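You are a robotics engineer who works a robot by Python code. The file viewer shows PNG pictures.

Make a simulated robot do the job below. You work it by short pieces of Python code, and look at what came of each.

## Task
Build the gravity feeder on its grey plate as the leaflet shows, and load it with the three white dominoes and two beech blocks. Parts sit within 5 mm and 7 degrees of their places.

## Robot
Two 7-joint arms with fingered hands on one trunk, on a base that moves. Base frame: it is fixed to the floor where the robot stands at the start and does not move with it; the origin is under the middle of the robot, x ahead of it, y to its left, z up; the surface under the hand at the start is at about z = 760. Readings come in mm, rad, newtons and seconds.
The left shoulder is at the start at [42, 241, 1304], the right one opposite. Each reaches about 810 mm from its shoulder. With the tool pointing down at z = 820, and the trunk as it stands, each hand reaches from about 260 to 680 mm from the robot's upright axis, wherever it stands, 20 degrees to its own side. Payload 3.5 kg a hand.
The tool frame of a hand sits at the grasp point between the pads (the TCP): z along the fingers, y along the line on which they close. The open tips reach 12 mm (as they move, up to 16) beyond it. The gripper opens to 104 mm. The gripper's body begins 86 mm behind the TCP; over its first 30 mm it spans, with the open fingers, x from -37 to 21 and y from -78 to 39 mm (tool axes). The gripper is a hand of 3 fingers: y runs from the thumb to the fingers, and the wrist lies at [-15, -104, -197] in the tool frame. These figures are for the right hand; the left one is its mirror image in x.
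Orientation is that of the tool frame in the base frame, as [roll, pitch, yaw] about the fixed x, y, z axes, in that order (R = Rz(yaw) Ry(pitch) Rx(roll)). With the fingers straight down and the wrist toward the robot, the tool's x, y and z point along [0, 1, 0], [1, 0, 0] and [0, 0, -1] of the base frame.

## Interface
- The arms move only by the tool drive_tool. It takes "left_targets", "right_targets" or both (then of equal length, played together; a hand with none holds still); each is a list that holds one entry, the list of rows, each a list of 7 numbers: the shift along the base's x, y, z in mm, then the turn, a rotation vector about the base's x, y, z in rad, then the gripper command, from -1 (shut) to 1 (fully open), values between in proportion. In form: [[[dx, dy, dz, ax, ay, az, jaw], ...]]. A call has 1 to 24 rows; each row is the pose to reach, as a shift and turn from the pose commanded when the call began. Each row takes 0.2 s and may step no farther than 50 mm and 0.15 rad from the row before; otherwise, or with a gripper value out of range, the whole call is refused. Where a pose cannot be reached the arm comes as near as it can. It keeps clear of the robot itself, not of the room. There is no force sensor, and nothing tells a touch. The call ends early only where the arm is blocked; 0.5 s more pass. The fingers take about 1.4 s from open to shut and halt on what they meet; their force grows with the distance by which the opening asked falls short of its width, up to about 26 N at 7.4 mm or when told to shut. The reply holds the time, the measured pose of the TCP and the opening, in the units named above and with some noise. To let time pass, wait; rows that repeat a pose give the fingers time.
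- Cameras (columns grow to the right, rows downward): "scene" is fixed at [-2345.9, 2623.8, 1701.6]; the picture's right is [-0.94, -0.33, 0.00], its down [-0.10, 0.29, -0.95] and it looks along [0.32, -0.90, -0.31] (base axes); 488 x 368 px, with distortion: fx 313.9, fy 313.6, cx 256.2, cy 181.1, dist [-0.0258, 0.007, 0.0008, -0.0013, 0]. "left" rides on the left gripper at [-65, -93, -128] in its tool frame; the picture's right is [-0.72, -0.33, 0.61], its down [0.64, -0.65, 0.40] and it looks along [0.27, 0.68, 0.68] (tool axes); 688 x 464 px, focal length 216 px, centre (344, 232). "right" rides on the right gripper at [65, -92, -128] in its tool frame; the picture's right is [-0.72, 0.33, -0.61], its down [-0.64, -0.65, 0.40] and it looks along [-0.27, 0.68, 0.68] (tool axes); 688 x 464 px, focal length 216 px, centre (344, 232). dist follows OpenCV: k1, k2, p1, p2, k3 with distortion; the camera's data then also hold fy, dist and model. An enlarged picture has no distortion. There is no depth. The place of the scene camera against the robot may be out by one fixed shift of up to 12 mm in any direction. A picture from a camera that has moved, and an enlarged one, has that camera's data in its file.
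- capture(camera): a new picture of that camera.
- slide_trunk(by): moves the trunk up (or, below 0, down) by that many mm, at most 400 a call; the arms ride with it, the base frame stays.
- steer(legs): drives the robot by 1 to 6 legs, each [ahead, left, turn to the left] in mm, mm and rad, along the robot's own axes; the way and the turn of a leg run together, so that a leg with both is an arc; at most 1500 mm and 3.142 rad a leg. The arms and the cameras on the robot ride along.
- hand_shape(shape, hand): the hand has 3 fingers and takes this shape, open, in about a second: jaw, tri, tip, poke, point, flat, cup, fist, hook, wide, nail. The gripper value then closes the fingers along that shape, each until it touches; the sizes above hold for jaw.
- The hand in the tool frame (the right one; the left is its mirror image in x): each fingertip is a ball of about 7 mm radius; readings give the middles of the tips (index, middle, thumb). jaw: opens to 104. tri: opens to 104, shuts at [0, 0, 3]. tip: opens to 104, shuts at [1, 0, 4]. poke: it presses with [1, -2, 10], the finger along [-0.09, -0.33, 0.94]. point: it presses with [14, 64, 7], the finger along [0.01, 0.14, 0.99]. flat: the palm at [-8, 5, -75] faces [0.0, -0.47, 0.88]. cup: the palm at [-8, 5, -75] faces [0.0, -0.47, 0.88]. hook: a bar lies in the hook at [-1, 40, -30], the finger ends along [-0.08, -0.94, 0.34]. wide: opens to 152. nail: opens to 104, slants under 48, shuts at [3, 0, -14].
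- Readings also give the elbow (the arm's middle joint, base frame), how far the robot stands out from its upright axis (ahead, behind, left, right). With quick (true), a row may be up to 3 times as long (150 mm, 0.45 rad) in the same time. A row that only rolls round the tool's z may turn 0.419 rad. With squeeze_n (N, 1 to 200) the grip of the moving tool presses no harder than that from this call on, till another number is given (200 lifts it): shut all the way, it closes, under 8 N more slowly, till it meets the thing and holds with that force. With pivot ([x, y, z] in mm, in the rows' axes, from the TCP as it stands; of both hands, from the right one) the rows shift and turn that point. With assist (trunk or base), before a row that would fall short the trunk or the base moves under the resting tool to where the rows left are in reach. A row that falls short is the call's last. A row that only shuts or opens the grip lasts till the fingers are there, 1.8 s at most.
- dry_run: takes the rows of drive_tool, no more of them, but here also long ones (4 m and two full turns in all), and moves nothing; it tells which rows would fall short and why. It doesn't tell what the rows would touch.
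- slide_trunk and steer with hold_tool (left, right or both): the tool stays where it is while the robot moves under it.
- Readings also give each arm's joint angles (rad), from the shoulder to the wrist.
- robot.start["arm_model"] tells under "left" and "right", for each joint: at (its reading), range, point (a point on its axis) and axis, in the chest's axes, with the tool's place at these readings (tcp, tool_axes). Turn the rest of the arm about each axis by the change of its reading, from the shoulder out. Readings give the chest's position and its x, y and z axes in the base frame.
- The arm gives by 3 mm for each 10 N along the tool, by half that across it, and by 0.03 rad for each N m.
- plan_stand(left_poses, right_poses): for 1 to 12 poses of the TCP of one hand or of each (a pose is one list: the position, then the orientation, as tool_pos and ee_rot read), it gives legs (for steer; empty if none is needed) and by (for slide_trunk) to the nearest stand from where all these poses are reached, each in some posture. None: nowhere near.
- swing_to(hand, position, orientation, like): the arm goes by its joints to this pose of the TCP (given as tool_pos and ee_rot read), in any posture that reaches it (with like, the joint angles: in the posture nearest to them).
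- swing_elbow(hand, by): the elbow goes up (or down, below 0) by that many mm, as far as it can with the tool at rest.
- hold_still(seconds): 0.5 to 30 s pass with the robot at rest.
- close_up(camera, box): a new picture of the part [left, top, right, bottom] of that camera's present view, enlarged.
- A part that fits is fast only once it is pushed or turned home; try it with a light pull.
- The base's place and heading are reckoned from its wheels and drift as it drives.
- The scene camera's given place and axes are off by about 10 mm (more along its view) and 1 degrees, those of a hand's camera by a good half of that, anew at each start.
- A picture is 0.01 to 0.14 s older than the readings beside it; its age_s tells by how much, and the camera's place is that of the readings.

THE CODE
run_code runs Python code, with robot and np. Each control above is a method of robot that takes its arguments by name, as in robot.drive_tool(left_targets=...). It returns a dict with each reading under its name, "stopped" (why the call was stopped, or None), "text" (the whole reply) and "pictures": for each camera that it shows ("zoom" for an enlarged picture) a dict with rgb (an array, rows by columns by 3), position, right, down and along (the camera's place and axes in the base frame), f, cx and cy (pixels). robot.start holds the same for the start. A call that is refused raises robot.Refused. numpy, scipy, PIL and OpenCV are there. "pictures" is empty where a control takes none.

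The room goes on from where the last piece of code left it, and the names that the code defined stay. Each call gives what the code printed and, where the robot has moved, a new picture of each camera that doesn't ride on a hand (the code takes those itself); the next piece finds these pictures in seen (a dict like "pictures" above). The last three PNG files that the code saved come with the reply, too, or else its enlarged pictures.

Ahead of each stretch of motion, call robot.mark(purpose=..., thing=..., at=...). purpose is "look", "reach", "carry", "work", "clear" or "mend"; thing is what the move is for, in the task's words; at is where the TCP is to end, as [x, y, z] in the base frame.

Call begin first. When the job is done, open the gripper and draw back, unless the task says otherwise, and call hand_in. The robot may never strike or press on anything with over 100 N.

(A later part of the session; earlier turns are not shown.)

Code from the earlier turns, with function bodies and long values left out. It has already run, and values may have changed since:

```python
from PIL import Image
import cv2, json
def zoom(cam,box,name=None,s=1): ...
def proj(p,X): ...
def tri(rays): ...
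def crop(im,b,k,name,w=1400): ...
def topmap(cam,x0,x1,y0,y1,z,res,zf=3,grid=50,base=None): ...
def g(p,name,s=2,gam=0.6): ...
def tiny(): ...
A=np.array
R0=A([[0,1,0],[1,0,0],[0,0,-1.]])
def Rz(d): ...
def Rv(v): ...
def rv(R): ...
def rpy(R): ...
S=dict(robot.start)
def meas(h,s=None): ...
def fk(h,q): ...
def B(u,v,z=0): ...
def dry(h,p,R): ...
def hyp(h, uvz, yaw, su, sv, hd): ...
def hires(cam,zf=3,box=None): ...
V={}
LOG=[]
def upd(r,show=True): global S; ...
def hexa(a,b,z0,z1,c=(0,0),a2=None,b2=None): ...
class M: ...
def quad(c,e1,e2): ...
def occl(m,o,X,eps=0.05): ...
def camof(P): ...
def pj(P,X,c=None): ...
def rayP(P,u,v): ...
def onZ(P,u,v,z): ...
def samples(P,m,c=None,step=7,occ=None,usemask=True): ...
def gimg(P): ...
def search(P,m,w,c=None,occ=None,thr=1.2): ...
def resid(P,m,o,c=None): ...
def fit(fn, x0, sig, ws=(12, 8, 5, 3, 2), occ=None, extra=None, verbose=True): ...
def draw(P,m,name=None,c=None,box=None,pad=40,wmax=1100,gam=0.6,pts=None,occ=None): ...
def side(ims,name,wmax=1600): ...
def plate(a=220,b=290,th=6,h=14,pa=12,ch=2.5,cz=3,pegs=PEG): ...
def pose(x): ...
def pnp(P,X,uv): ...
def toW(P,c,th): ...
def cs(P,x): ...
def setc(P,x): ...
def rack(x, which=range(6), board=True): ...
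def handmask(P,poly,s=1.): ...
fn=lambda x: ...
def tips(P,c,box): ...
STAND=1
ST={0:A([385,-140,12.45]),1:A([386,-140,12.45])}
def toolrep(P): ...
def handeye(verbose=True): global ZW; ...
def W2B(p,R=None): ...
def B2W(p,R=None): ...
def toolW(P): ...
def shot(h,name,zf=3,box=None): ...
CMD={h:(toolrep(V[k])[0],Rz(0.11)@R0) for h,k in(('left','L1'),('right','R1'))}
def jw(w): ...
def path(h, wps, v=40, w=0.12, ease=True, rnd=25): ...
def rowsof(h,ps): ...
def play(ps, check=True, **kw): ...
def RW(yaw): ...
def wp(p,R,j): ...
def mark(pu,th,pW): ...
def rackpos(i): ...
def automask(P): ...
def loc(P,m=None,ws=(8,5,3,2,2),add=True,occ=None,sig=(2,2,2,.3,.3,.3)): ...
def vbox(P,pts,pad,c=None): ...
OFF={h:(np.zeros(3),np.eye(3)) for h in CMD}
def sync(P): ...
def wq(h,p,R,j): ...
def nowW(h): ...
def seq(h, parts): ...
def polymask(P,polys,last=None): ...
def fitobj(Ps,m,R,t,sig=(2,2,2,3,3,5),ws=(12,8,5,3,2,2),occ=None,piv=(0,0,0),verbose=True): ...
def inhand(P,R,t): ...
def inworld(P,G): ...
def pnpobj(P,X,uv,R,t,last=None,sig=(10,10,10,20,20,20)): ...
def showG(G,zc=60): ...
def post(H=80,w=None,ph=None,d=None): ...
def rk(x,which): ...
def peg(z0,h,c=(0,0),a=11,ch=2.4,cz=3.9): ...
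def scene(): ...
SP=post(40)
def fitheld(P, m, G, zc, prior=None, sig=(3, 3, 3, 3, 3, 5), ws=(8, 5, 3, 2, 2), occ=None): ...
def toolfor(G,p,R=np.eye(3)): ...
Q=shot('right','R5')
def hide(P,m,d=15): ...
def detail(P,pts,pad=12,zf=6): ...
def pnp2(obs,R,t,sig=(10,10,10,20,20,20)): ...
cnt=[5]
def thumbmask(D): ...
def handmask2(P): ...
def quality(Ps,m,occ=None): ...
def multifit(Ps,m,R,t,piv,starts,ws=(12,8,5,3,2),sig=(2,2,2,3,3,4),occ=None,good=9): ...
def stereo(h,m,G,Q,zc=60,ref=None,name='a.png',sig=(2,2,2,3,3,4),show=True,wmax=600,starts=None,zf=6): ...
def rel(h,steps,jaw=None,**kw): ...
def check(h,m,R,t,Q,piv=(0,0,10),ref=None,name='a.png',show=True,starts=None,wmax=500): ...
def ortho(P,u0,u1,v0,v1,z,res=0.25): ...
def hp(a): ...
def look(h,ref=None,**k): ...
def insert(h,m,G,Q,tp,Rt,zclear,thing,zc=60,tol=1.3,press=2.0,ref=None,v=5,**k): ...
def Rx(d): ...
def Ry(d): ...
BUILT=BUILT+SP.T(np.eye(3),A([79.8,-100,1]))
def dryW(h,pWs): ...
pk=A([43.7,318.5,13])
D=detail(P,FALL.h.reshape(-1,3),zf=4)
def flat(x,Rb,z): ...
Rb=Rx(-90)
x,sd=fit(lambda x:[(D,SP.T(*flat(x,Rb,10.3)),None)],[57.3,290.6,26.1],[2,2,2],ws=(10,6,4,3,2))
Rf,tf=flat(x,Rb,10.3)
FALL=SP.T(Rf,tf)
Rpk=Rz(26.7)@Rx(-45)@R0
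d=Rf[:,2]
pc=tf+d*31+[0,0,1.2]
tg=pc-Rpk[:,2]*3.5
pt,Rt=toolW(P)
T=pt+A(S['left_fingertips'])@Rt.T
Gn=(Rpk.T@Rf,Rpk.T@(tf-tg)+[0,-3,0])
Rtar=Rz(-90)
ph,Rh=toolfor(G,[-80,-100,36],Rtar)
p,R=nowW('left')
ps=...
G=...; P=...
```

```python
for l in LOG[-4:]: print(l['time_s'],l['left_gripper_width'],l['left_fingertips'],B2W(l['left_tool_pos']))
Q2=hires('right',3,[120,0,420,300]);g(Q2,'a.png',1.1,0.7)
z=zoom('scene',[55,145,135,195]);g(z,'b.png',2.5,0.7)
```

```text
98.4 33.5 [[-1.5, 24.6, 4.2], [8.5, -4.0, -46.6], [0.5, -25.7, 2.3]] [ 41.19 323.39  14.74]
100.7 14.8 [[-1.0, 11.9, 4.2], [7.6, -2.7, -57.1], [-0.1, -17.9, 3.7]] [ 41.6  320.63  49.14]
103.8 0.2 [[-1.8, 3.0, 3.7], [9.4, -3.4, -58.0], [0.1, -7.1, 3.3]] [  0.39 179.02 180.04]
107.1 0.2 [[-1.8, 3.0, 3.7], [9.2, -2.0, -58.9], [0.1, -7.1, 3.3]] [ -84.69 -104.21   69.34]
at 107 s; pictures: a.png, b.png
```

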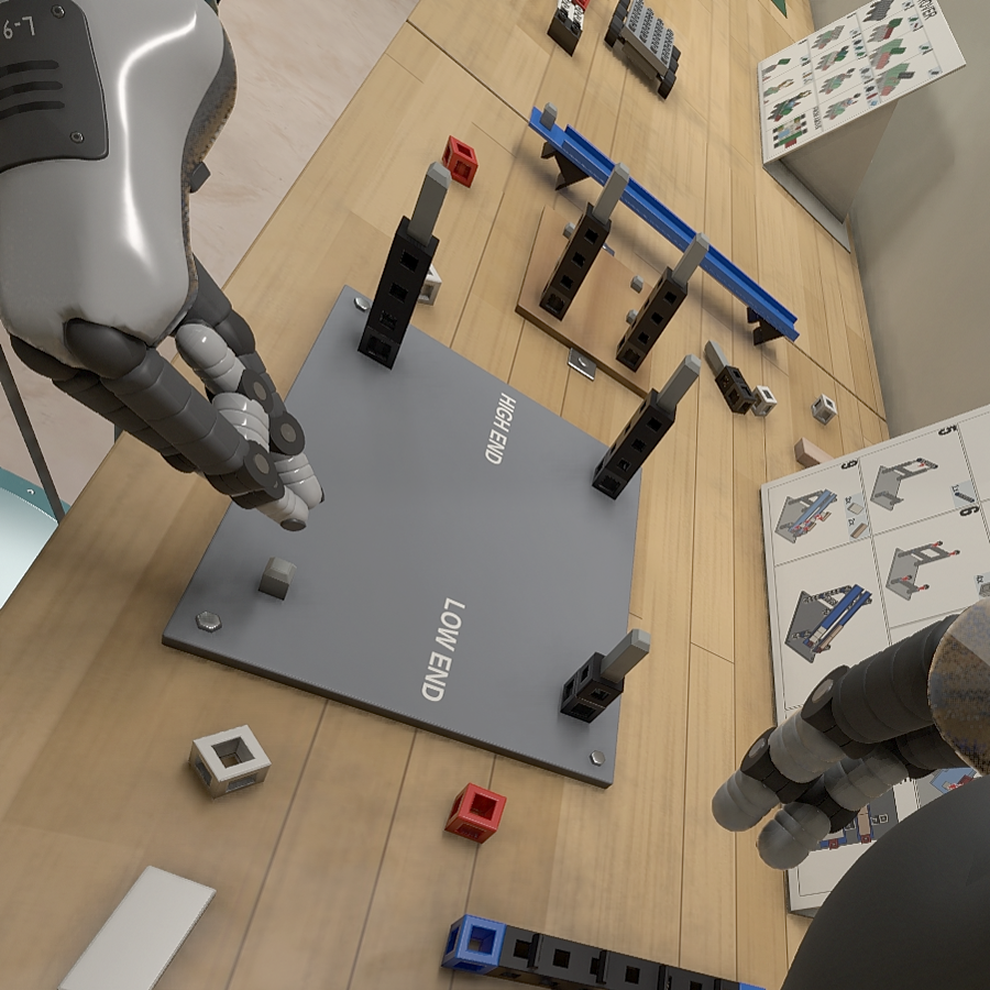

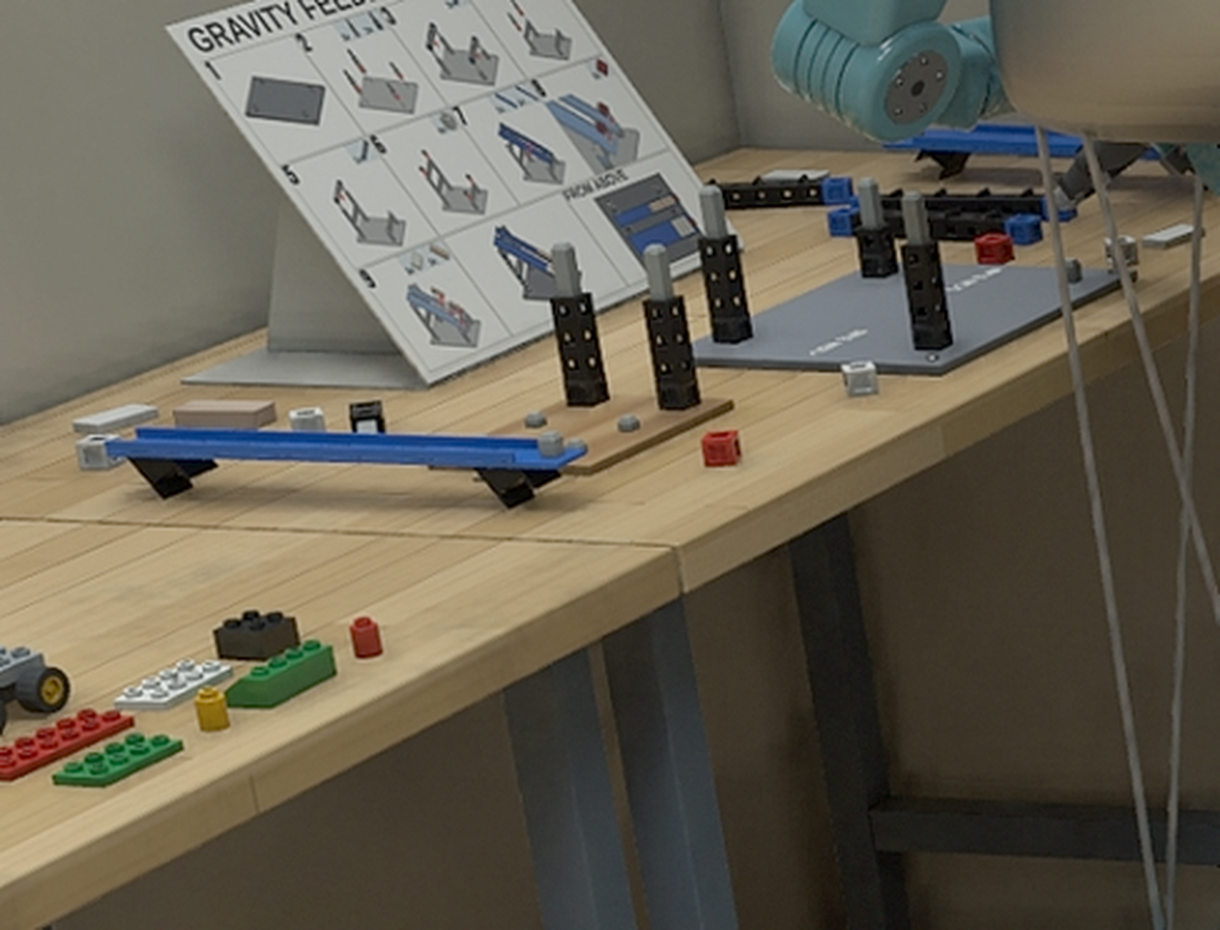

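```python
ks=[k for k in V if k[0]=='L'];print([(k,V[k]['S']['time_s']) for k in ks[-6:]])
Pk=[V[k] for k in ks if abs(V[k]['S']['time_s']-100.7)<.1][-1];handmask2(Pk)
R_,t_=inworld(Pk,Gn)
R_,t_=multifit([Pk],SP,R_,t_,(0,0,31),[[0,0,0]+list(np.degrees(rv(Rv(R_[:,2]*np.radians(a))@Rv(R_[:,1]*np.radians(b))@Rv(R_[:,0]*np.radians(c))))) for a in(0,6,-6,12,-12) for b in(0,4,-4) for c in(0,4,-4)],ws=(6,4,3,2),sig=(1.5,1.5,1.5,4,4,4))
Gk=inhand(Pk,R_,t_);print(np.degrees(rv(Gn[0].T@Gk[0])),(A(Pk['S']['left_fingertips'])-Gk[1])@Gk[0])
pt,Rt=toolW(Pk);bx=vbox(Pk,SP.T(R_,t_).h.reshape(-1,3),60)
side([draw(Pk,M(),box=bx,wmax=750,gam=.5),draw(Pk,SP.T(R_,t_),box=bx,wmax=750,pts=pt+A(Pk['S']['left_fingertips'])@Rt.T)],'a.png')
```

```text
[('L32', 89.4), ('L33', 90.9), ('L34', 96.8), ('L35', 98.4), ('L36', 100.7), ('L37', 107.1)]
quality [0.62, 0.62, 0.62, 0.62, 0.62, 0.61, 0.47, 0.62, 0.4, 0.62, 0.63, 0.43, 0.62, 0.63, 0.61, 0.42, 0.51, 0.39, 0.59, 0.59, 0.59, 0.59, 0.46, 0.59, 0.51, 0.5, 0.47, 0.42, 0.42, 0.42, 0.43, 0.56, 0.44, 0.42, 0.42, 0.3, 0.52, 0.52, 0.49, 0.54, 0.52, 0.51, 0.41, 0.46, 0.41]
fit [(170, 113, 0.73)]
obj d [-0.06  0.02  0.1   0.01 -0.33 -0.01] sd [0.67 0.16 0.8  0.74 0.8  0.58]
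[2.38 0.86 1.88] [[ 15.2   -1.83  29.73]
 [ -0.87 -36.52  80.56]
 [-14.58  -0.53  30.52]]
at 107 s; pictures: a.png
```

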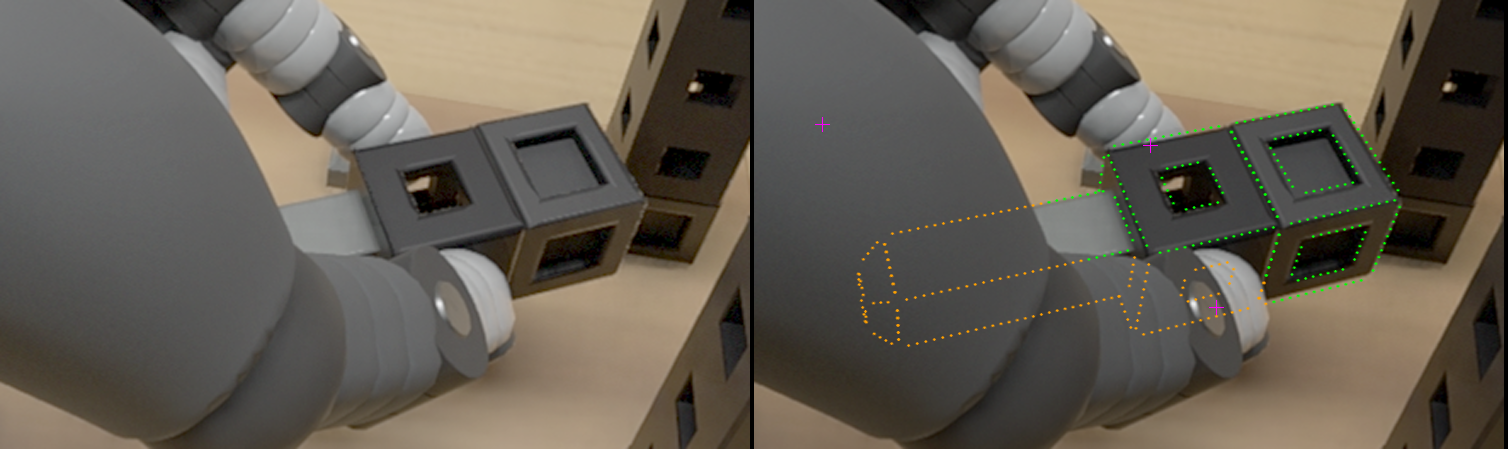

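```python
for l in LOG[-22:]: print(l['time_s'],B2W(l['left_tool_pos']).round(0),l['chest position'],l['trunk travel left (down, up)'],l['left_joint angles'],l['left_gripper_width'])
print(LOG[-2]['text'])
D=detail(Q,hexa(120,160,-6,30,(200,360)),pad=3)
draw(D,M(),'a.png',box=[0,0,9999,9999],wmax=900);lD=draw.last
```

```text
38.6 [-83. 101.  87.] [25.6, -149.8, 1304.6] [-399.0, 355.0] [0.283, 0.686, -0.915, 2.077, 0.803, -1.058, -0.426] 15.9
39.3 [-84.  97.  82.] [25.5, -149.8, 1304.6] [-399.0, 355.0] [0.246, 0.677, -0.906, 2.07, 0.759, -1.009, -0.4] 15.9
40.7 [-82.  98.  61.] [25.4, -149.8, 1304.7] [-399.0, 355.0] [0.237, 0.661, -0.923, 2.0, 0.756, -0.96, -0.438] 16.0
41.3 [-83.  97.  58.] [25.2, -149.8, 1304.7] [-399.0, 355.0] [0.236, 0.661, -0.925, 1.997, 0.754, -0.955, -0.44] 16.4
43.9 [-85.  97. 144.] [25.6, -149.8, 1304.6] [-399.0, 355.0] [0.314, 0.71, -0.862, 2.255, 0.801, -1.18, -0.278] 42.3
47.3 [ 16. 329.  96.] [25.7, -149.8, 1304.8] [-399.0, 355.0] [-0.37, 0.745, -0.134, 2.201, 0.126, -1.098, 0.833] 42.6
50.0 [ 15. 329.  26.] [25.5, -149.8, 1304.8] [-399.0, 355.0] [-0.349, 0.639, -0.202, 1.958, 0.016, -0.878, 0.82] 16.1
54.2 [  80. -102.   57.] [25.6, -149.8, 1304.8] [-399.0, 355.0] [0.777, -0.222, -1.257, 0.906, -0.038, -1.264, 1.456] 0.0
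57.4 [ 12. 390. 112.] [25.6, -149.8, 1304.8] [-399.0, 355.0] [0.56, 1.503, -1.429, 2.197, 0.002, -0.826, 1.735] 41.1
58.3 [ 13. 390. 112.] [25.6, -149.8, 1304.8] [-399.0, 355.0] [0.56, 1.501, -1.429, 2.197, 0.003, -0.829, 1.735] 92.2
81.0 [ 15. 390.  32.] [25.7, -149.8, 1304.5] [-399.0, 355.0] [-0.419, 1.136, -0.365, 1.632, -0.618, 0.052, 2.281] 39.9
83.1 [ 16. 393.  33.] [25.7, -149.8, 1304.5] [-399.0, 355.0] [-0.435, 1.127, -0.337, 1.621, -0.616, 0.079, 2.276] 17.1
84.3 [ 15. 393.  65.] [25.7, -149.8, 1304.4] [-399.0, 355.0] [-0.574, 1.227, -0.225, 1.742, -0.56, 0.028, 2.299] 17.1
88.7 [ 80. -99.  62.] [25.5, -149.7, 1305.0] [-399.0, 355.0] [0.436, 0.016, -0.925, 1.299, -0.225, -0.819, 1.489] 16.3
89.4 [ 79. -97.  54.] [25.5, -149.8, 1305.0] [-399.0, 355.0] [0.431, 0.009, -0.915, 1.274, -0.22, -0.812, 1.499] 16.3
90.9 [ 81. -97.  34.] [24.2, -149.0, 1305.8] [-399.0, 355.0] [0.452, -0.007, -0.934, 1.173, -0.222, -0.744, 1.538] 16.0
93.3 [ 78. -85.  95.] [25.1, -149.8, 1304.6] [-399.0, 355.0] [0.44, 0.072, -0.906, 1.475, -0.127, -0.97, 1.438] 38.1
96.8 [ 36. 335.  53.] [25.1, -149.8, 1305.0] [-399.0, 355.0] [-0.525, 0.728, -0.101, 1.789, -0.215, -0.187, 1.922] 36.3
98.4 [ 41. 323.  15.] [25.1, -149.8, 1305.0] [-399.0, 355.0] [-0.422, 0.611, -0.147, 1.634, -0.258, -0.136, 1.868] 33.5
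100.7 [ 42. 321.  49.] [25.2, -149.6, 1304.9] [-399.0, 355.0] [-0.478, 0.695, -0.145, 1.78, -0.312, -0.225, 1.997] 14.8
103.8 [  0. 179. 180.] [25.1, -149.5, 1304.9] [-399.0, 355.0] [0.295, 0.97, -0.757, 2.37, 0.473, -1.154, 0.677] 0.2
107.1 [ -85. -104.   69.] [24.2, -149.5, 1303.7] [-399.0, 355.0] [0.469, 0.087, -1.569, 1.618, -0.475, -1.056, 0.19] 0.2
time_s: 103.8
left_tool_pos: [351.2, 34.2, 948.5]
left_ee_rot: [3.132, 0.029, 1.131]
left_gripper_width: 0.2
left_shape: tip
left_fingertips: [[-1.8, 3.0, 3.7], [9.4, -3.4, -58.0], [0.1, -7.1, 3.3]]
left_joint angles: [0.295, 0.97, -0.757, 2.37, 0.473, -1.154, 0.677]
left_elbow: [106.6, 328.9, 1124.0]
right_tool_pos: [484.7, -426.5, 978.3]
right_ee_rot: [3.14, 0.002, 2.923]
right_gripper_width: 59.9
right_shape: jaw
right_fingertips: [[5.4, 37.6, 4.3], [-11.2, 37.5, 4.3], [0.1, -37.6, 3.5]]
right_joint angles: [0.955, 0.929, -0.974, 1.45, 1.74, -1.189, -1.059]
right_elbow: [212.6, -616.6, 1194.7]
left joints allow a turn about the tool's z of: [4.189, -1.047]
trunk travel left (down, up): [-399.0, 355.0]
robot x, y, heading: [-1.9, -148.2, 0.006]
stands out: [527.0, 240.0, 550.0, 540.0]
chest position: [25.1, -149.5, 1304.9]
chest axes: [[0.9981, 0.0018, -0.0618], [-0.0018, 1.0, -0.0001], [0.0618, 0.0003, 0.9981]]
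at 107 s; pictures: a.png
```

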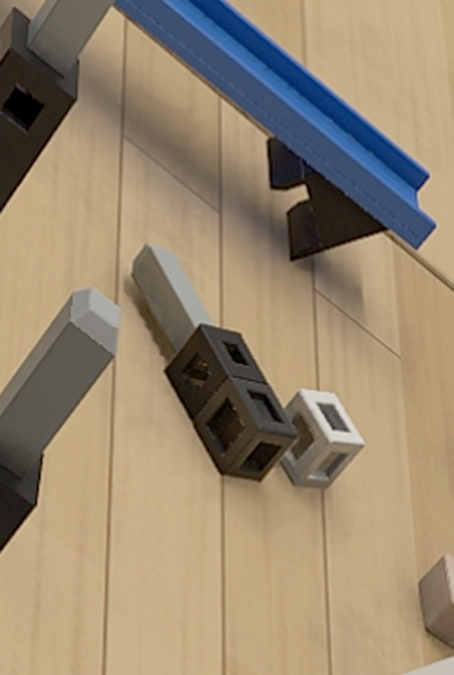

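```python
ZT=-5.5
def px(l,u,v): return (u/l[2]+l[0]-.5,v/l[2]+l[1]-.5)
a=onZ(D,*px(lD,258,456),ZT+10);b=onZ(D,*px(lD,143,255),ZT+10);print(a,b,np.linalg.norm(a-b))
th=np.degrees(np.arctan2(-(b-a)[0],(b-a)[1]))
x,sd=fit(lambda x:[(D,SP.T(*flat(x,Rx(-90),ZT+10)),None)],[a[0],a[1],th],[3,3,4],ws=(8,5,3,2));print(x,sd)
Rf,tf=flat(x,Rx(-90),ZT+10);FALL=SP.T(Rf,tf);xF=x
def cube(w=19.85,hole=12.5):
    l=quad([0,0,20.02],[hole,0,0],[0,hole,0])
    for n in ([1,0,0],[0,1,0],[-1,0,0],[0,-1,0]):
        n=A(n,float);l+=quad(n*(w/2+.02)+[0,0,10],np.cross([0,0,1],n)*11.5,[0,0,11.5])
    return M([hexa(w,w,0,20)],l)
CU=cube()
def fitflat(Ps,m,x0,Rb=np.eye(3),z=None,ws=(8,5,3,2),yaws=(0,),sig=(3,3,6),occ=None):
    z=ZT if z is None else z;best=None
    for dy in yaws:
        try: x,sd=fit(lambda x:[(P,m.T(*flat(x,Rb,z)),None) for P in Ps],[x0[0],x0[1],x0[2]+dy],sig,ws=ws,verbose=False,occ=occ)
        except Exception as e: continue
        q=quality(Ps,m.T(*flat(x,Rb,z)),occ)
        if best is None or q>best[0]: best=(q,x)
    print('flat',best[1],'q',round(best[0],2));return best[1]
c=onZ(D,*px(lD,330,418),ZT+20);xc=fitflat([D],CU,[c[0],c[1],0],yaws=range(0,90,15),occ=FALL)
P0=V['L0'];c=onZ(P0,731*1.5,523*1.5,ZT+20);xc0=fitflat([P0],CU,[c[0],c[1],0],yaws=range(0,90,15))
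draw(D,FALL+CU.T(*flat(xc,np.eye(3),ZT)),'a.png',wmax=600);
```

```text
[212.96 322.03   4.5 ] [167.35 383.65   4.5 ] 76.66116245800575
fit [(118, 104, 0.57)]
[213.72 322.38  35.5 ] [0.34 0.5  0.66]
flat [236.23 352.68  41.27] q 0.8
flat [234.16 353.22  43.02] q 0.53
at 107 s; pictures: a.png
```

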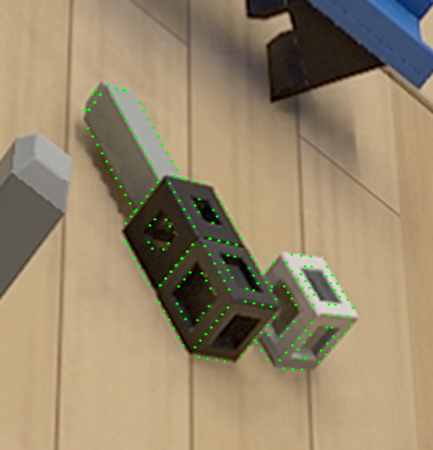

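```python
CAP2=CU.T(*flat(xc,np.eye(3),ZT))
Rpk=Rz(35.5)@Rx(-45)@R0;d=Rf[:,2];pc=tf+d*32+[0,0,1.0];tg=pc-Rpk[:,2]*3.5
OFF['left']=(A([.3,1.5,.5]),np.eye(3));p,R=nowW('left')
mark('mend','short post',tg)
ps=seq('left',[([(p+[15,10,50],R,jw(10)),([20,-10,165],Rz(-55)@Rx(15)@R0,jw(20)),([150,150,165],Rz(-5)@Rx(-20)@R0,jw(30)),(tg+d*20+[0,0,115],Rpk,jw(31)),(tg+d*16+[0,0,40],Rpk,jw(31)),(tg+d*14+[0,0,36],Rpk,jw(31))],[35,45,45,45,30,5])]);print(len(ps))
play({'left':ps})
P=look('left',scene()+CAP2,occ=FALL,add=False)
D=detail(P,(FALL+CAP2).h.reshape(-1,3),zf=4);automask(D)
xF=fitflat([D],SP,xF,Rx(-90),ZT+10,ws=(12,8,5,3,2));Rf,tf=flat(xF,Rx(-90),ZT+10);FALL=SP.T(Rf,tf);draw(D,FALL+CAP2,'a.png',box=[0,0,9999,9999],wmax=700);
```

```text
29
left W [184.49 362.98  45.04] err [-1.6  -0.63  0.57] [ 0.07 -0.26  0.01] w 31.5
fit [(211, 140, 0.17)]
loc d [ 1.18 -0.52 -0.68 -0.05 -0.03  0.06] sd [0.65 0.91 0.66 0.26 0.22 0.06] 
 tool W [186.64 362.83  44.52] [-43.74 -14.18  33.63]
OFF [-0.53  0.3  -0.05] [ 0.08  0.3  -0.08]
flat [215.69 323.49  37.47] q 0.52
at 114 s; pictures: scene, a.png
```

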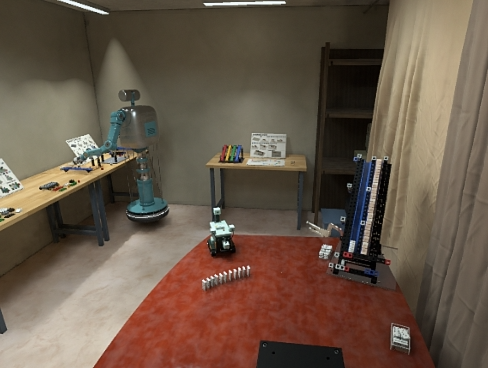

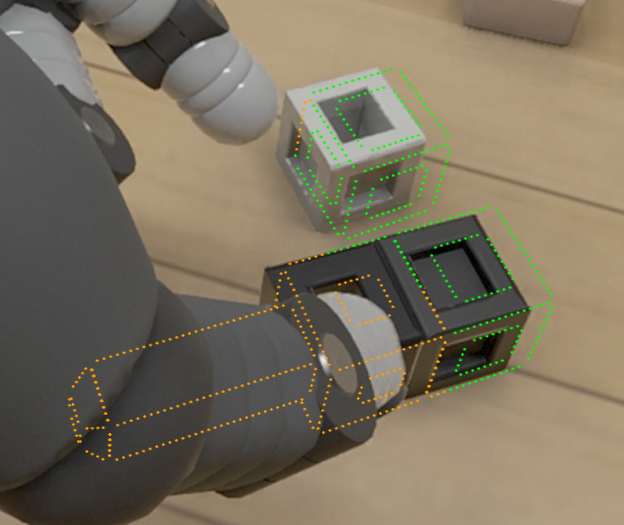

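```python
DQ=detail(Q,hexa(120,160,-6,30,(200,360)),pad=3)
best=None
for z0,dv in((-5.5,0),(-7,3),(-8,5),(-9,7)):
    fn=lambda x:[(Pp,SP.T(*flat(x[:3],Rx(-90),x[6]+10))+CU.T(*flat(x[3:6],np.eye(3),x[6])),None) for Pp in(D,DQ)]
    x,sd=fit(fn,[213.7+dv*.4,322.4+dv,35.5,236.2+dv*.4,352.7+dv,41.3,z0],[3,3,3,3,3,3,2],ws=(10,6,4,3,2));q=quality([D,DQ],fn(x)[0][1]);print(x,q)
    if best is None or q>best[0]: best=(q,x)
x=best[1];side([draw(Pp,fn(x)[0][1],wmax=600) for Pp in(D,DQ)],'a.png')
```

```text
fit [(233, 69, 0.59), (165, 144, 0.53)]
[214.05 322.52  35.7  236.33 353.29  40.37  -5.34] 0.4980377879425632
fit [(206, 130, 0.68), (163, 127, 0.65)]
[214.5  326.31  34.71 237.48 357.21  40.7   -7.53] 0.6267284769615036
fit [(206, 131, 0.7), (163, 126, 0.67)]
[214.48 326.34  34.7  237.52 357.23  40.7   -7.55] 0.6304523378529803
fit [(197, 74, 0.85), (163, 127, 0.79)]
[216.42 328.54  36.61 239.38 358.74  39.97  -7.72] 0.49635006967544776
at 114 s; pictures: a.png
```

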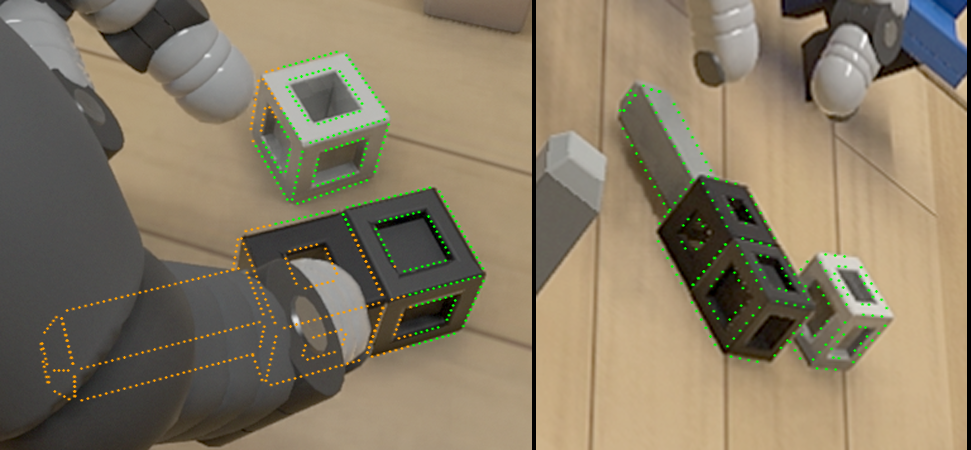

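```python
ZT=-7.4;xF=x[:3].copy();xc=x[3:6].copy();Rf,tf=flat(xF,Rx(-90),ZT+10);FALL=SP.T(Rf,tf);CAP2=CU.T(*flat(xc,np.eye(3),ZT))
Rpk=Rz(xF[2])@Rx(-45)@R0;d=Rf[:,2];pc=tf+d*31+[0,0,.5];tg=pc-Rpk[:,2]*3.5
play({'left':seq('left',[([(tg+d*8+[0,0,16],Rpk,jw(31)),(tg+d+[0,0,3],Rpk,jw(31)),(tg,Rpk,jw(30))],[15,8,3])])})
P=look('left',scene()+CAP2+FALL,add=False);pt,Rt=toolW(P);T=pt+A(S['left_fingertips'])@Rt.T;print('tips rel. post',(T-tf)@Rf)
play({'left':seq('left',[([(tg,Rpk,jw(28))],5),('jaw',-1)])},squeeze_n=6);print(S['left_fingertips'])
play({'left':seq('left',[([(tg+[0,0,30],Rpk,-1)],8)])});print(S['left_fingertips'])
G=(Rpk.T@Rf,Rpk.T@(tf-tg))
P,G,Ds=stereo('left',SP,G,Q,zc=31,sig=(1.5,1.5,1.5,4,4,4),ref=scene()+CAP2)
```

```text
left W [193.95 351.73   6.14] err [-0.44 -2.7   0.62] [ 0.33 -0.02  0.14] w 31.5
fit [(334, 262, 0.47)]
loc d [-0.68  0.27 -0.59 -0.06 -0.14  0.03] sd [0.31 0.57 0.3  0.21 0.14 0.05] 
 tool W [194.09 352.59   5.3 ] [-43.44 -13.68  32.92]
OFF [0.49 1.83 0.23] [-0.06  0.26 -0.16]
tips rel. post [[ 20.19  -0.32  30.96]
 [ -4.   -29.86  72.52]
 [-24.31   0.24  31.4 ]]
left W [194.3  353.29   4.74] err [-1.46 -2.63 -1.06] [-0.16 -0.11  0.25] w 17.9
[[0.1, 13.9, 3.9], [8.4, -3.9, -52.5], [0.3, -15.8, 2.4]]
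left W [196.86 355.99  34.54] err [ 0.44  0.57 -1.26] [-0.16 -0.11  0.25] w 17.9
[[0.1, 13.9, 3.9], [8.4, -3.1, -57.8], [0.3, -15.8, 2.4]]
fit [(94, 94, 0.12)]
loc d [ 0.08 -0.36 -0.14 -0.02 -0.03 -0.1 ] sd [0.81 1.11 1.87 0.27 0.27 0.06] 
 tool W [196.81 355.88  34.57] [-43.8  -13.47  32.99]
quality [0.55, 0.55, 0.55, 0.54, 0.57, 0.56, 0.34, 0.37, 0.57]
fit [(361, 240, 0.78), (124, 87, 0.56)]
obj d [-0.11  0.01  0.08 -0.05  0.17  0.04] sd [0.15 0.03 0.16 0.23 0.3  0.19]
PART at [214.32 327.42  32.69] rot [-87.46 -26.15  26.62] in hand rot [-45.03   1.07  -0.29]
tips in part frame [[15.1, 0.8, 31.0], [-2.9, -36.9, 80.1], [-14.6, -0.0, 31.6]]
OFF [-0.42 -0.45  1.24] [ 0.21  0.22 -0.2 ]
at 118 s; pictures: scene, a.png
```

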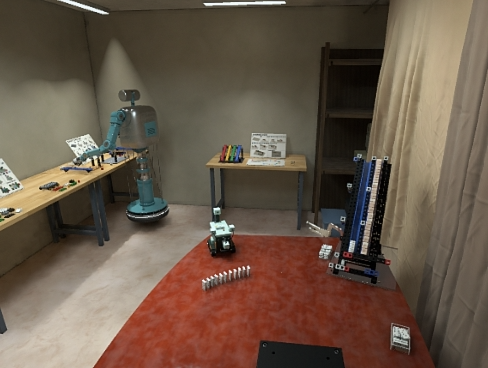

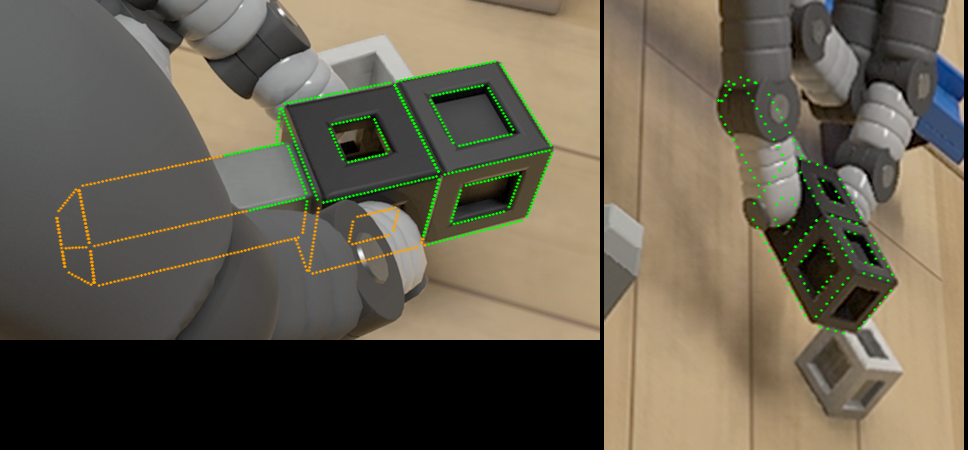

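```python
def inhandfit(h,m,G,zc,starts=None):
    cnt[0]+=1;P=shot(h,h[0].upper()+str(cnt[0]),zf=4,box=[260,200,430,360]);handmask2(P)
    if starts is None: starts=[[0]*6]+[[0,0,0]+list(toolW(P)[1][:,1]*a) for a in(5,-5,10,-10)]
    R,t=multifit([P],m,*inworld(P,G),(0,0,zc) if np.isscalar(zc) else zc,starts,sig=(1,1,1,4,4,4),good=.55,ws=(8,5,3,2));G2=inhand(P,R,t)
    print('turned in hand (tool axes)',np.degrees(rv(G2[0]@G[0].T)),'tips',((A(S[h+'_fingertips'])-G2[1])@G2[0]).round(1).tolist());return P,G2
mark('carry','short post',[-84,-103,35])
p,R=nowW('left')
ps=path('left',[wq('left',*w) for w in [(p+[-3,0,40],R,-1),([172,250,125],Rz(12)@Rx(-30)@R0,-1),([165,130,135],Rz(-8)@Rx(-18)@R0,-1)]],25,0.08);print(len(ps))
play({'left':ps});print(S['left_fingertips'])
P,G1=inhandfit('left',SP,G,31);draw(P,SP.T(*inworld(P,G1)),'a.png',wmax=500);
```

```text
14
left W [163.09 129.07 134.84] err [-1.23 -0.88 -1.4 ] [0.16 0.34 0.11] w 17.9
[[0.1, 13.9, 3.9], [8.4, -3.1, -57.8], [0.3, -15.8, 2.4]]
quality [0.71]
fit [(235, 199, 0.47)]
obj d [ 0.23 -0.03 -0.42 -0.25  0.16 -0.13] sd [0.33 0.07 0.57 0.51 0.41 0.39]
turned in hand (tool axes) [-1.01  1.42 -0.33] tips [[14.4, 0.1, 31.6], [-2.4, -36.6, 81.9], [-15.3, -1.0, 32.7]]
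at 121 s; pictures: scene, a.png
```

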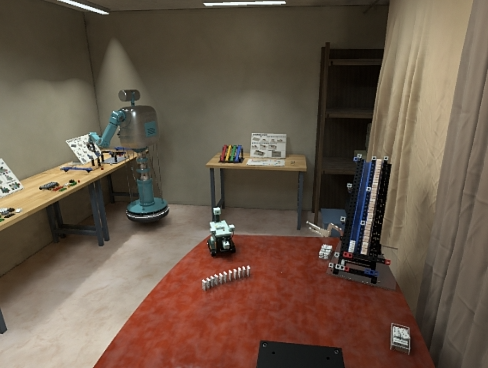

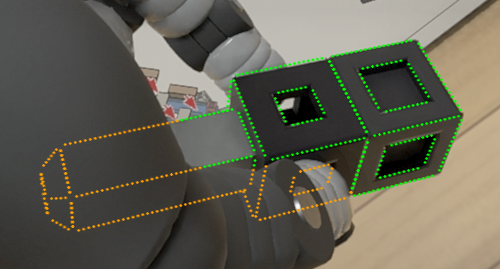

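```python
ph,Rh=toolfor(G,[-80,-100,34],Rz(-90))
ps=path('left',[wq('left',*w) for w in [([140,30,148],Rz(-25)@Rx(-5)@R0,-1),([20,-30,140],Rz(-65)@Rx(22)@R0,-1),(ph+[15,12,40],Rh,-1),(ph+[0,0,4],Rh,-1),(ph,Rh,-1)]],[28,28,28,20,4],0.09);print(len(ps))
play({'left':ps});print(S['left_fingertips'])
P,G,Ds=stereo('left',SP,G,Q,zc=31,sig=(1.5,1.5,1.5,4,4,4))
```

```text
25
left W [ -83.94 -102.22   69.84] err [-1.25 -0.99  1.22] [-0.04 -0.07 -0.16] w 16.7
[[0.1, 13.9, 3.9], [7.6, -2.2, -59.4], [0.5, -16.1, 3.1]]
fit [(262, 234, 0.38)]
loc d [-0.07  0.97 -1.37 -0.01  0.1  -0.34] sd [0.39 0.66 0.81 0.12 0.11 0.1 ] 
 tool W [ -83.96 -102.09   68.38] [ 34.14 -35.96 -85.27]
quality [0.36, 0.49, 0.36, 0.25, 0.33, 0.23, 0.32, 0.28, 0.3]
fit [(373, 236, 0.75), (331, 211, 0.77)]
obj d [ 0.21 -0.12 -0.13  0.19  0.34  0.23] sd [0.04 0.04 0.04 0.1  0.11 0.21]
PART at [ -79.79 -101.88   32.2 ] rot [  0.11   0.37 -90.37] in hand rot [-44.97   1.31  -0.16]
tips in part frame [[14.0, -1.5, 33.8], [-3.4, -40.9, 83.5], [-16.0, -1.6, 34.0]]
OFF [1.3  0.86 0.24] [ 0.12 -0.03  0.38]
at 127 s; pictures: scene, a.png
```

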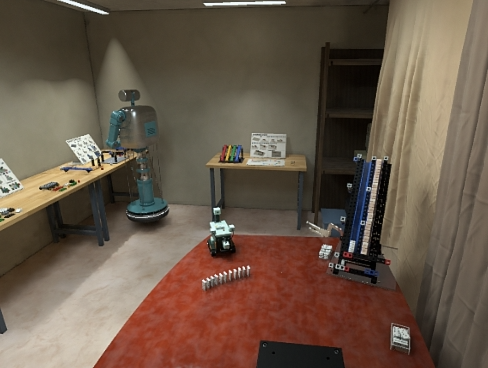

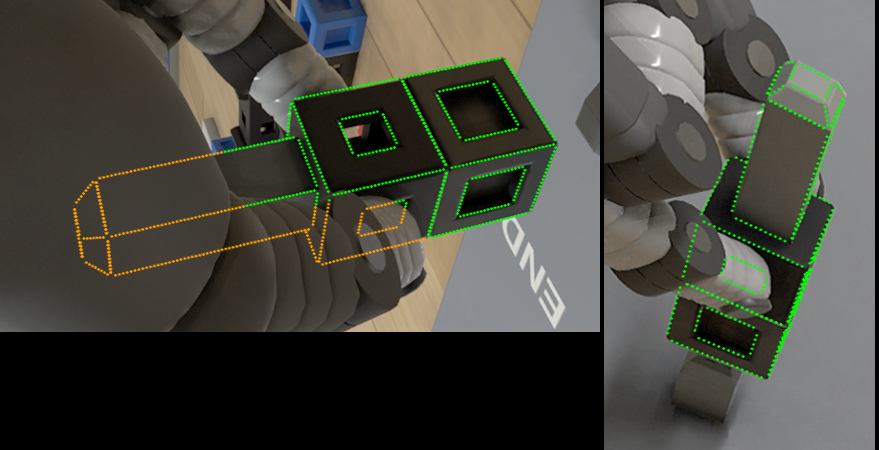

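```python
P,G,ok=insert('left',SP,G,Q,[-80.3,-99.8,1],Rz(-90),20.5,'short post',zc=33,press=3,show=False,starts=[[0,0,z,a,0,0] for z in(0,-1) for a in(0,2,-2)])
if ok:
    PEGS=[];P,T_,Ds=check('left',SP,Rz(-90),A([-80,-100,1.]),Q,name='b.png')
```

```text
left W [-84.32 -99.37  56.54] err [-1.16 -0.34 -1.37] [ 0.16  0.21 -0.01] w 16.7
fit [(219, 187, 0.35)]
loc d [ 0.16  0.24 -0.42  0.05 -0.02 -0.23] sd [0.53 0.87 0.82 0.13 0.12 0.14] 
 tool W [-84.33 -99.96  56.67] [ 34.26 -35.78 -84.71]
quality [0.63, 0.63, 0.63, 0.63, 0.63, 0.63]
fit [(371, 243, 0.55), (315, 245, 0.36)]
obj d [ 0.   -0.   -0.   -0.01 -0.    0.05] sd [0.04 0.04 0.03 0.1  0.08 0.21]
PART at [-80.11 -99.94  20.21] rot [ -0.51   0.01 -89.5 ] in hand rot [-45.16   0.87   0.34]
tips in part frame [[14.1, -1.7, 33.9], [-3.0, -41.2, 83.7], [-15.9, -1.7, 34.4]]
OFF [1.04 0.92 1.24] [-0.1  -0.23  0.17]
left W [-84.17 -99.61  37.14] err [-0.57 -0.43  1.46] [-0.16 -0.11 -0.04] w 16.7
fit [(210, 189, 0.38)]
loc d [-0.86  0.02 -0.56  0.   -0.01 -0.04] sd [1.08 1.05 0.79 0.13 0.13 0.2 ] 
 tool W [ -85.44 -100.11   36.09] [ 34.61 -36.45 -84.94]
quality [0.59, 0.48, 0.43, 0.49, 0.54, 0.47, 0.54]
fit [(365, 256, 0.56), (299, 198, 0.51)]
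obj d [ 0.01 -0.03 -0.04 -0.05 -0.01 -0.05] sd [0.06 0.05 0.03 0.11 0.09 0.19]
PART at [ -80.53 -100.32    0.63] rot [ -0.7   -0.79 -90.58]
at 130 s; pictures: scene, t.png, b.png
```

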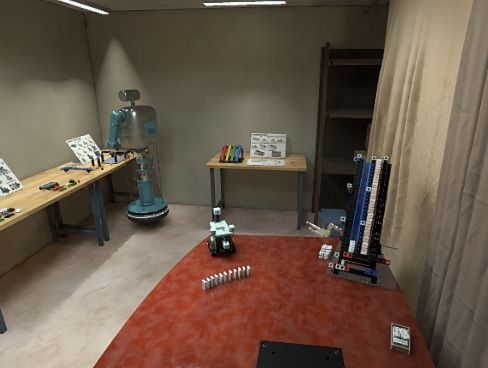

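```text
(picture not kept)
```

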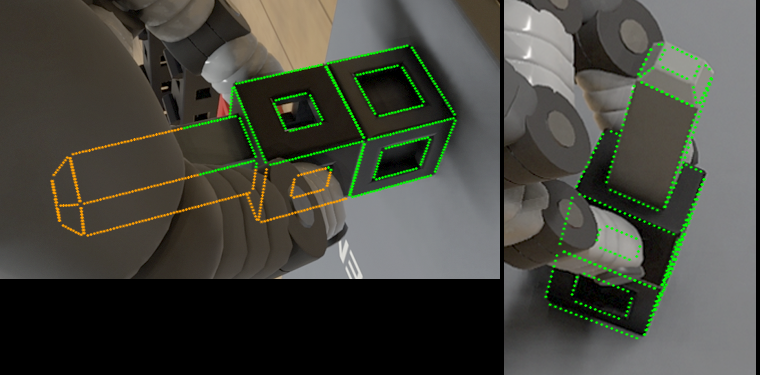

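```python
BUILT=BUILT+SP.T(np.eye(3),A([-80.3,-100,1]))
RID=A([-55,-12,20,52.]);RH=5.;RWd=3.
def beam(rid=None,rh=None,rw=None,w=19.85):
    rid=RID if rid is None else rid;rh=rh or RH;rw=rw or RWd
    hs=[hexa(140,w,0,20),hexa(20,w,0,20,(-80,0)),hexa(20,w,0,20,(80,0))]+[hexa(rw,w,20,20+rh,(r,0)) for r in rid];l=[]
    for c in np.arange(-60,61,20):
        for s in(-1,1): l+=quad([c,s*(w/2+.02),10],[7.7,0,0],[0,0,7.7])
        l+=quad([c,0,20.02],[7.7,0,0],[0,7.7,0])
    for c in(-80,80):
        l+=quad([c,0,20.02],[12.5,0,0],[0,12.5,0])
        for s in(-1,1): l+=quad([c,s*(w/2+.02),10],[11.5,0,0],[0,0,11.5])
    return M(hs,l)
PB=[V[k] for k in V if k[0]=='L' and abs(V[k]['S']['time_s']-54.2)<.1][0]
s=2064/1238;ends={}
for nm,(a,b) in dict(B1=((1068,358),(794,203)),B2=((1236,192),(852,132)),B3=((863,57),(689,103))).items():
    a=onZ(PB,a[0]*s,a[1]*s,ZT+20);b=onZ(PB,b[0]*s,b[1]*s,ZT+20);ends[nm]=[(a[0]+b[0])/2,(a[1]+b[1])/2,np.degrees(np.arctan2(*(b-a)[1::-1]))];print(nm,a,b,np.linalg.norm(b-a))
XB={}
for nm in ends:
    XB[nm]=fitflat([PB],beam([]),ends[nm],ws=(10,6,4,3,2),yaws=(0,2,-2));XB[nm]=fitflat([PB,Q],beam([]),XB[nm],ws=(6,4,3,2))
ims=[]
for nm in XB:
    R_,t_=flat(XB[nm],np.eye(3),ZT)
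    for Pp in(PB,V['R1'],Q):
        U,Z=np.meshgrid(np.arange(-95,95,.25),np.arange(16,-16,-.25));X=np.stack([U,Z,U*0+25],-1)@R_.T+t_;q=pj(Pp,X).astype(np.float32)
        im=np.clip((cv2.remap(Pp['rgb'],q[...,0],q[...,1],cv2.INTER_CUBIC)/255.)**.45*255,0,255).astype(np.uint8)
        for c in range(-80,81,10): cv2.line(im,(int((c+95)*4),0),(int((c+95)*4),12 if c%20==0 else 6),(0,255,0),1)
        ims.append(im)
Image.fromarray(np.hstack([np.vstack(ims[0::3]),np.vstack(ims[2::3])])).save('a.png')
```

```text
B1 [  43.67 -250.4    12.6 ] [ 201.47 -260.49   12.6 ] 158.12767863908346
B2 [  57.21 -315.58   12.6 ] [ 213.06 -309.73   12.6 ] 155.96272015412362
B3 [ 262.27 -358.58   12.6 ] [ 421.18 -305.41   12.6 ] 167.57230546600002
flat [ 123.44 -254.42   -3.04] q 0.56
flat [ 123.46 -254.41   -3.03] q 0.43
flat [ 134.86 -312.01    0.28] q 0.16
flat [ 134.64 -311.93    0.34] q 0.14
flat [ 344.32 -332.58   19.82] q 0.63
flat [ 344.53 -332.66   19.82] q 0.46
at 130 s; pictures: a.png
```

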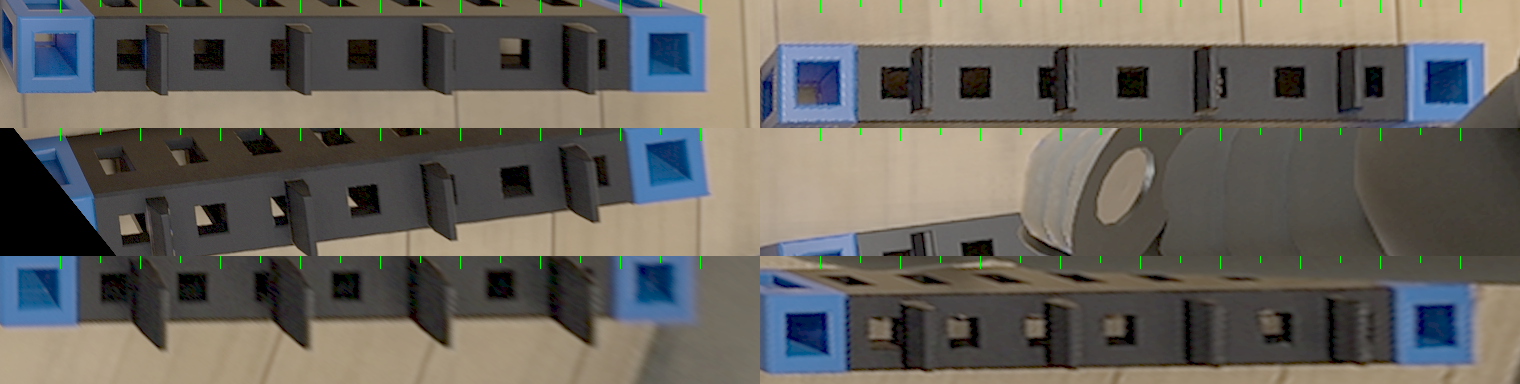

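```python
RID=A([-53.5,-18,18,53.5])
XB['B2']=fitflat([PB,V['R5']],beam(),[137,-313,7],ws=(10,6,4,3,2),yaws=(0,2,-2,4))
fn=lambda x:[(Pp,beam([-x[6],-x[7],x[7],x[6]],x[8],x[9]).T(*flat(x[:3],np.eye(3),ZT))+beam([-x[6],-x[7],x[7],x[6]],x[8],x[9]).T(*flat(x[3:6],np.eye(3),ZT)),None) for Pp in(PB,Q)]
x,sd=fit(fn,np.r_[XB['B1'],XB['B2'],53.5,18,5,3],[2,2,2]*2+[1,1,2,1],ws=(5,3,2));print(x,sd)
s=2064/1400
for u,v in((345,238),(120,565),(10,720)): print('edge',onZ(Q,u*s,v*s,ZT))
def topview(P,u0,u1,v0,v1,z,res=.6,grid=50):
    im=np.clip((ortho(P,u0,u1,v0,v1,z,res)/255.)**.7*255,0,255).astype(np.uint8)
    for u in np.arange(np.ceil(u0/grid)*grid,u1,grid):
        cv2.putText(im,str(int(u)),(2,int((u1-u)/res)+4),0,.4,(0,255,0),1)
        for v in np.arange(np.ceil(v0/grid)*grid,v1,grid): cv2.drawMarker(im,(int((v1-v)/res),int((u1-u)/res)),(0,255,0),cv2.MARKER_CROSS,6,1)
    for v in np.arange(np.ceil(v0/grid)*grid,v1,grid): cv2.putText(im,str(int(v)),(int((v1-v)/res)-14,12),0,.4,(0,255,0),1)
    return im
side([topview(Q,-220,480,-640,-80,ZT+10,.8),draw(PB,fn(x)[0][1],wmax=800)],'a.png')
```

```text
flat [ 136.84 -313.06   11.53] q 0.19
fit [(1507, 635, 0.77), (331, 124, 1.05)]
[ 123.45 -254.41   -3.03  136.56 -312.97   11.65   53.56   17.67    4.82    2.52] [0.05 0.05 0.04 0.11 0.14 0.12 0.11 0.11 0.14 0.18]
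edge [-156.94   -0.57   -7.4 ]
edge [-157.63 -276.99   -7.4 ]
edge [-158.66 -344.17   -7.4 ]
at 130 s; pictures: a.png
```

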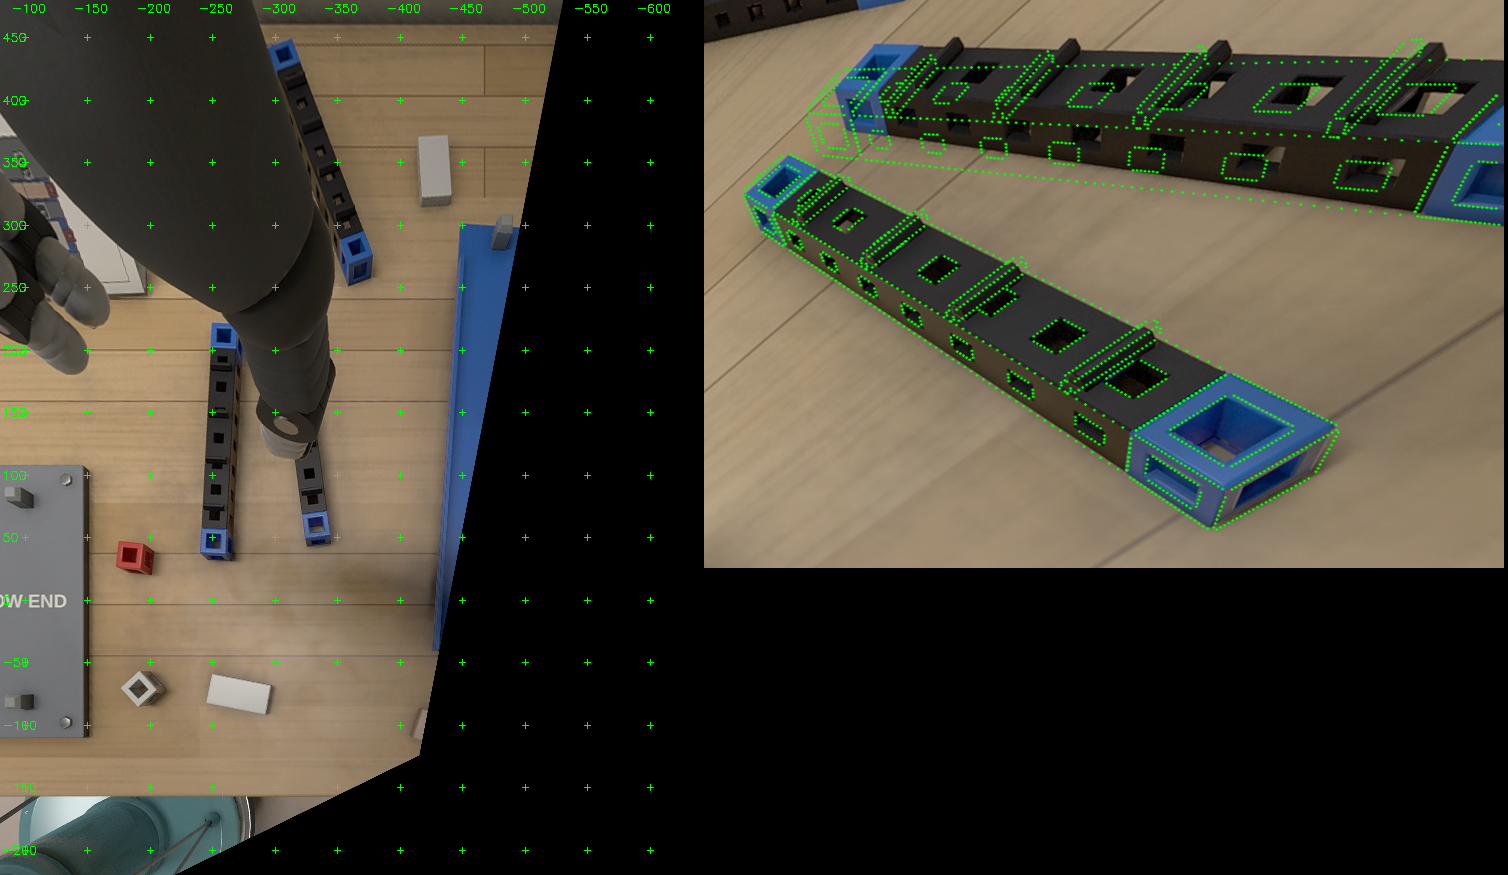

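```python
OFF['left']=(A([1,.8,.5]),np.eye(3));p,R=nowW('left')
mark('clear','short post',[151,225,205])
play({'left':seq('left',[('jaw',jw(38)),([(p+[-22,0,30],R,jw(38)),(p+[-20,0,80],R,jw(38)),([0,10,185],Rz(-85)@Rx(18)@R0,jw(38)),([151,225,205],RW(-82),jw(38))],[20,35,45,45])])})
def chestpose():
    ax=A(S['chest axes']);return A(S['chest position'],float),np.degrees(np.arctan2(-ax[1][0],ax[1][1]))
def basepose():
    c,y=chestpose();q=c-Rz(y)@A([CHX,0,0]);q[2]=0;w=B2W(q);return A([w[0],w[1],y-ST[STAND][2]])
CHX=27.3
def gostand(u,v,hd,legs=None,**k):
    global STAND
    b=basepose();c0,y0=chestpose();dh=np.radians(hd-b[2]);dW=A([u-b[0],v-b[1],0]);dl=Rz(-b[2])@dW
    if abs(dh)>1e-3:   # the leg is an arc: undo its bend
        dl=Rv([0,0,-dh/2])@dl*(dh/2)/np.sin(dh/2)
    r=upd(robot.steer(legs=legs or [[float(dl[0]),float(dl[1]),float(dh)]],**k));c1,y1=chestpose()
    Rr=Rz(y1-y0)
    for h in CMD:
        if k.get('hold_tool') in(h,'both'): continue
        CMD[h]=(Rr@(CMD[h][0]-c0*[1,1,0])+c1*[1,1,0],Rr@CMD[h][1])
    ST[STAND+1]=ST[STAND].copy();STAND+=1;print('stand',basepose(),'err',[(meas(h)[0]-CMD[h][0]) for h in CMD],S['stands out'])
print(basepose())
mark('reach','beam',[165,-232,210])
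gostand(-372,-90,15)
Q=shot('right','R6');P=shot('left','L60')
BEAMS=beam().T(*flat(XB['B1'],np.eye(3),ZT))
side([draw(Q,scene()+BEAMS,box=[0,0,2064,1392],wmax=800),draw(P,scene()+BEAMS,box=[0,0,2064,1392],wmax=800)],'a.png')
```

```text
DRY: left hand would fall short: row 5, 6, 7 (row 5: the arm would meet the robot's body; short by 15.0 mm and 0.0 rad; another posture of the arm reaches the last pose; with assist the robot looks for a place from which the rows are in reach)
left fingertips at the last pose, as now bent (base frame): [[493.0, 100.0, 970.0], [495.0, 117.0, 1033.0], [483.0, 128.0, 971.0]]
[-385.91   77.64  -12.58]
stand [-371.51  -90.21   15.38] err [array([-8.01, -0.6 , -1.64]), array([-1.06,  1.2 ,  2.12])] [526.0, 240.0, 309.0, 538.0]
at 165 s; pictures: scene, a.png
```

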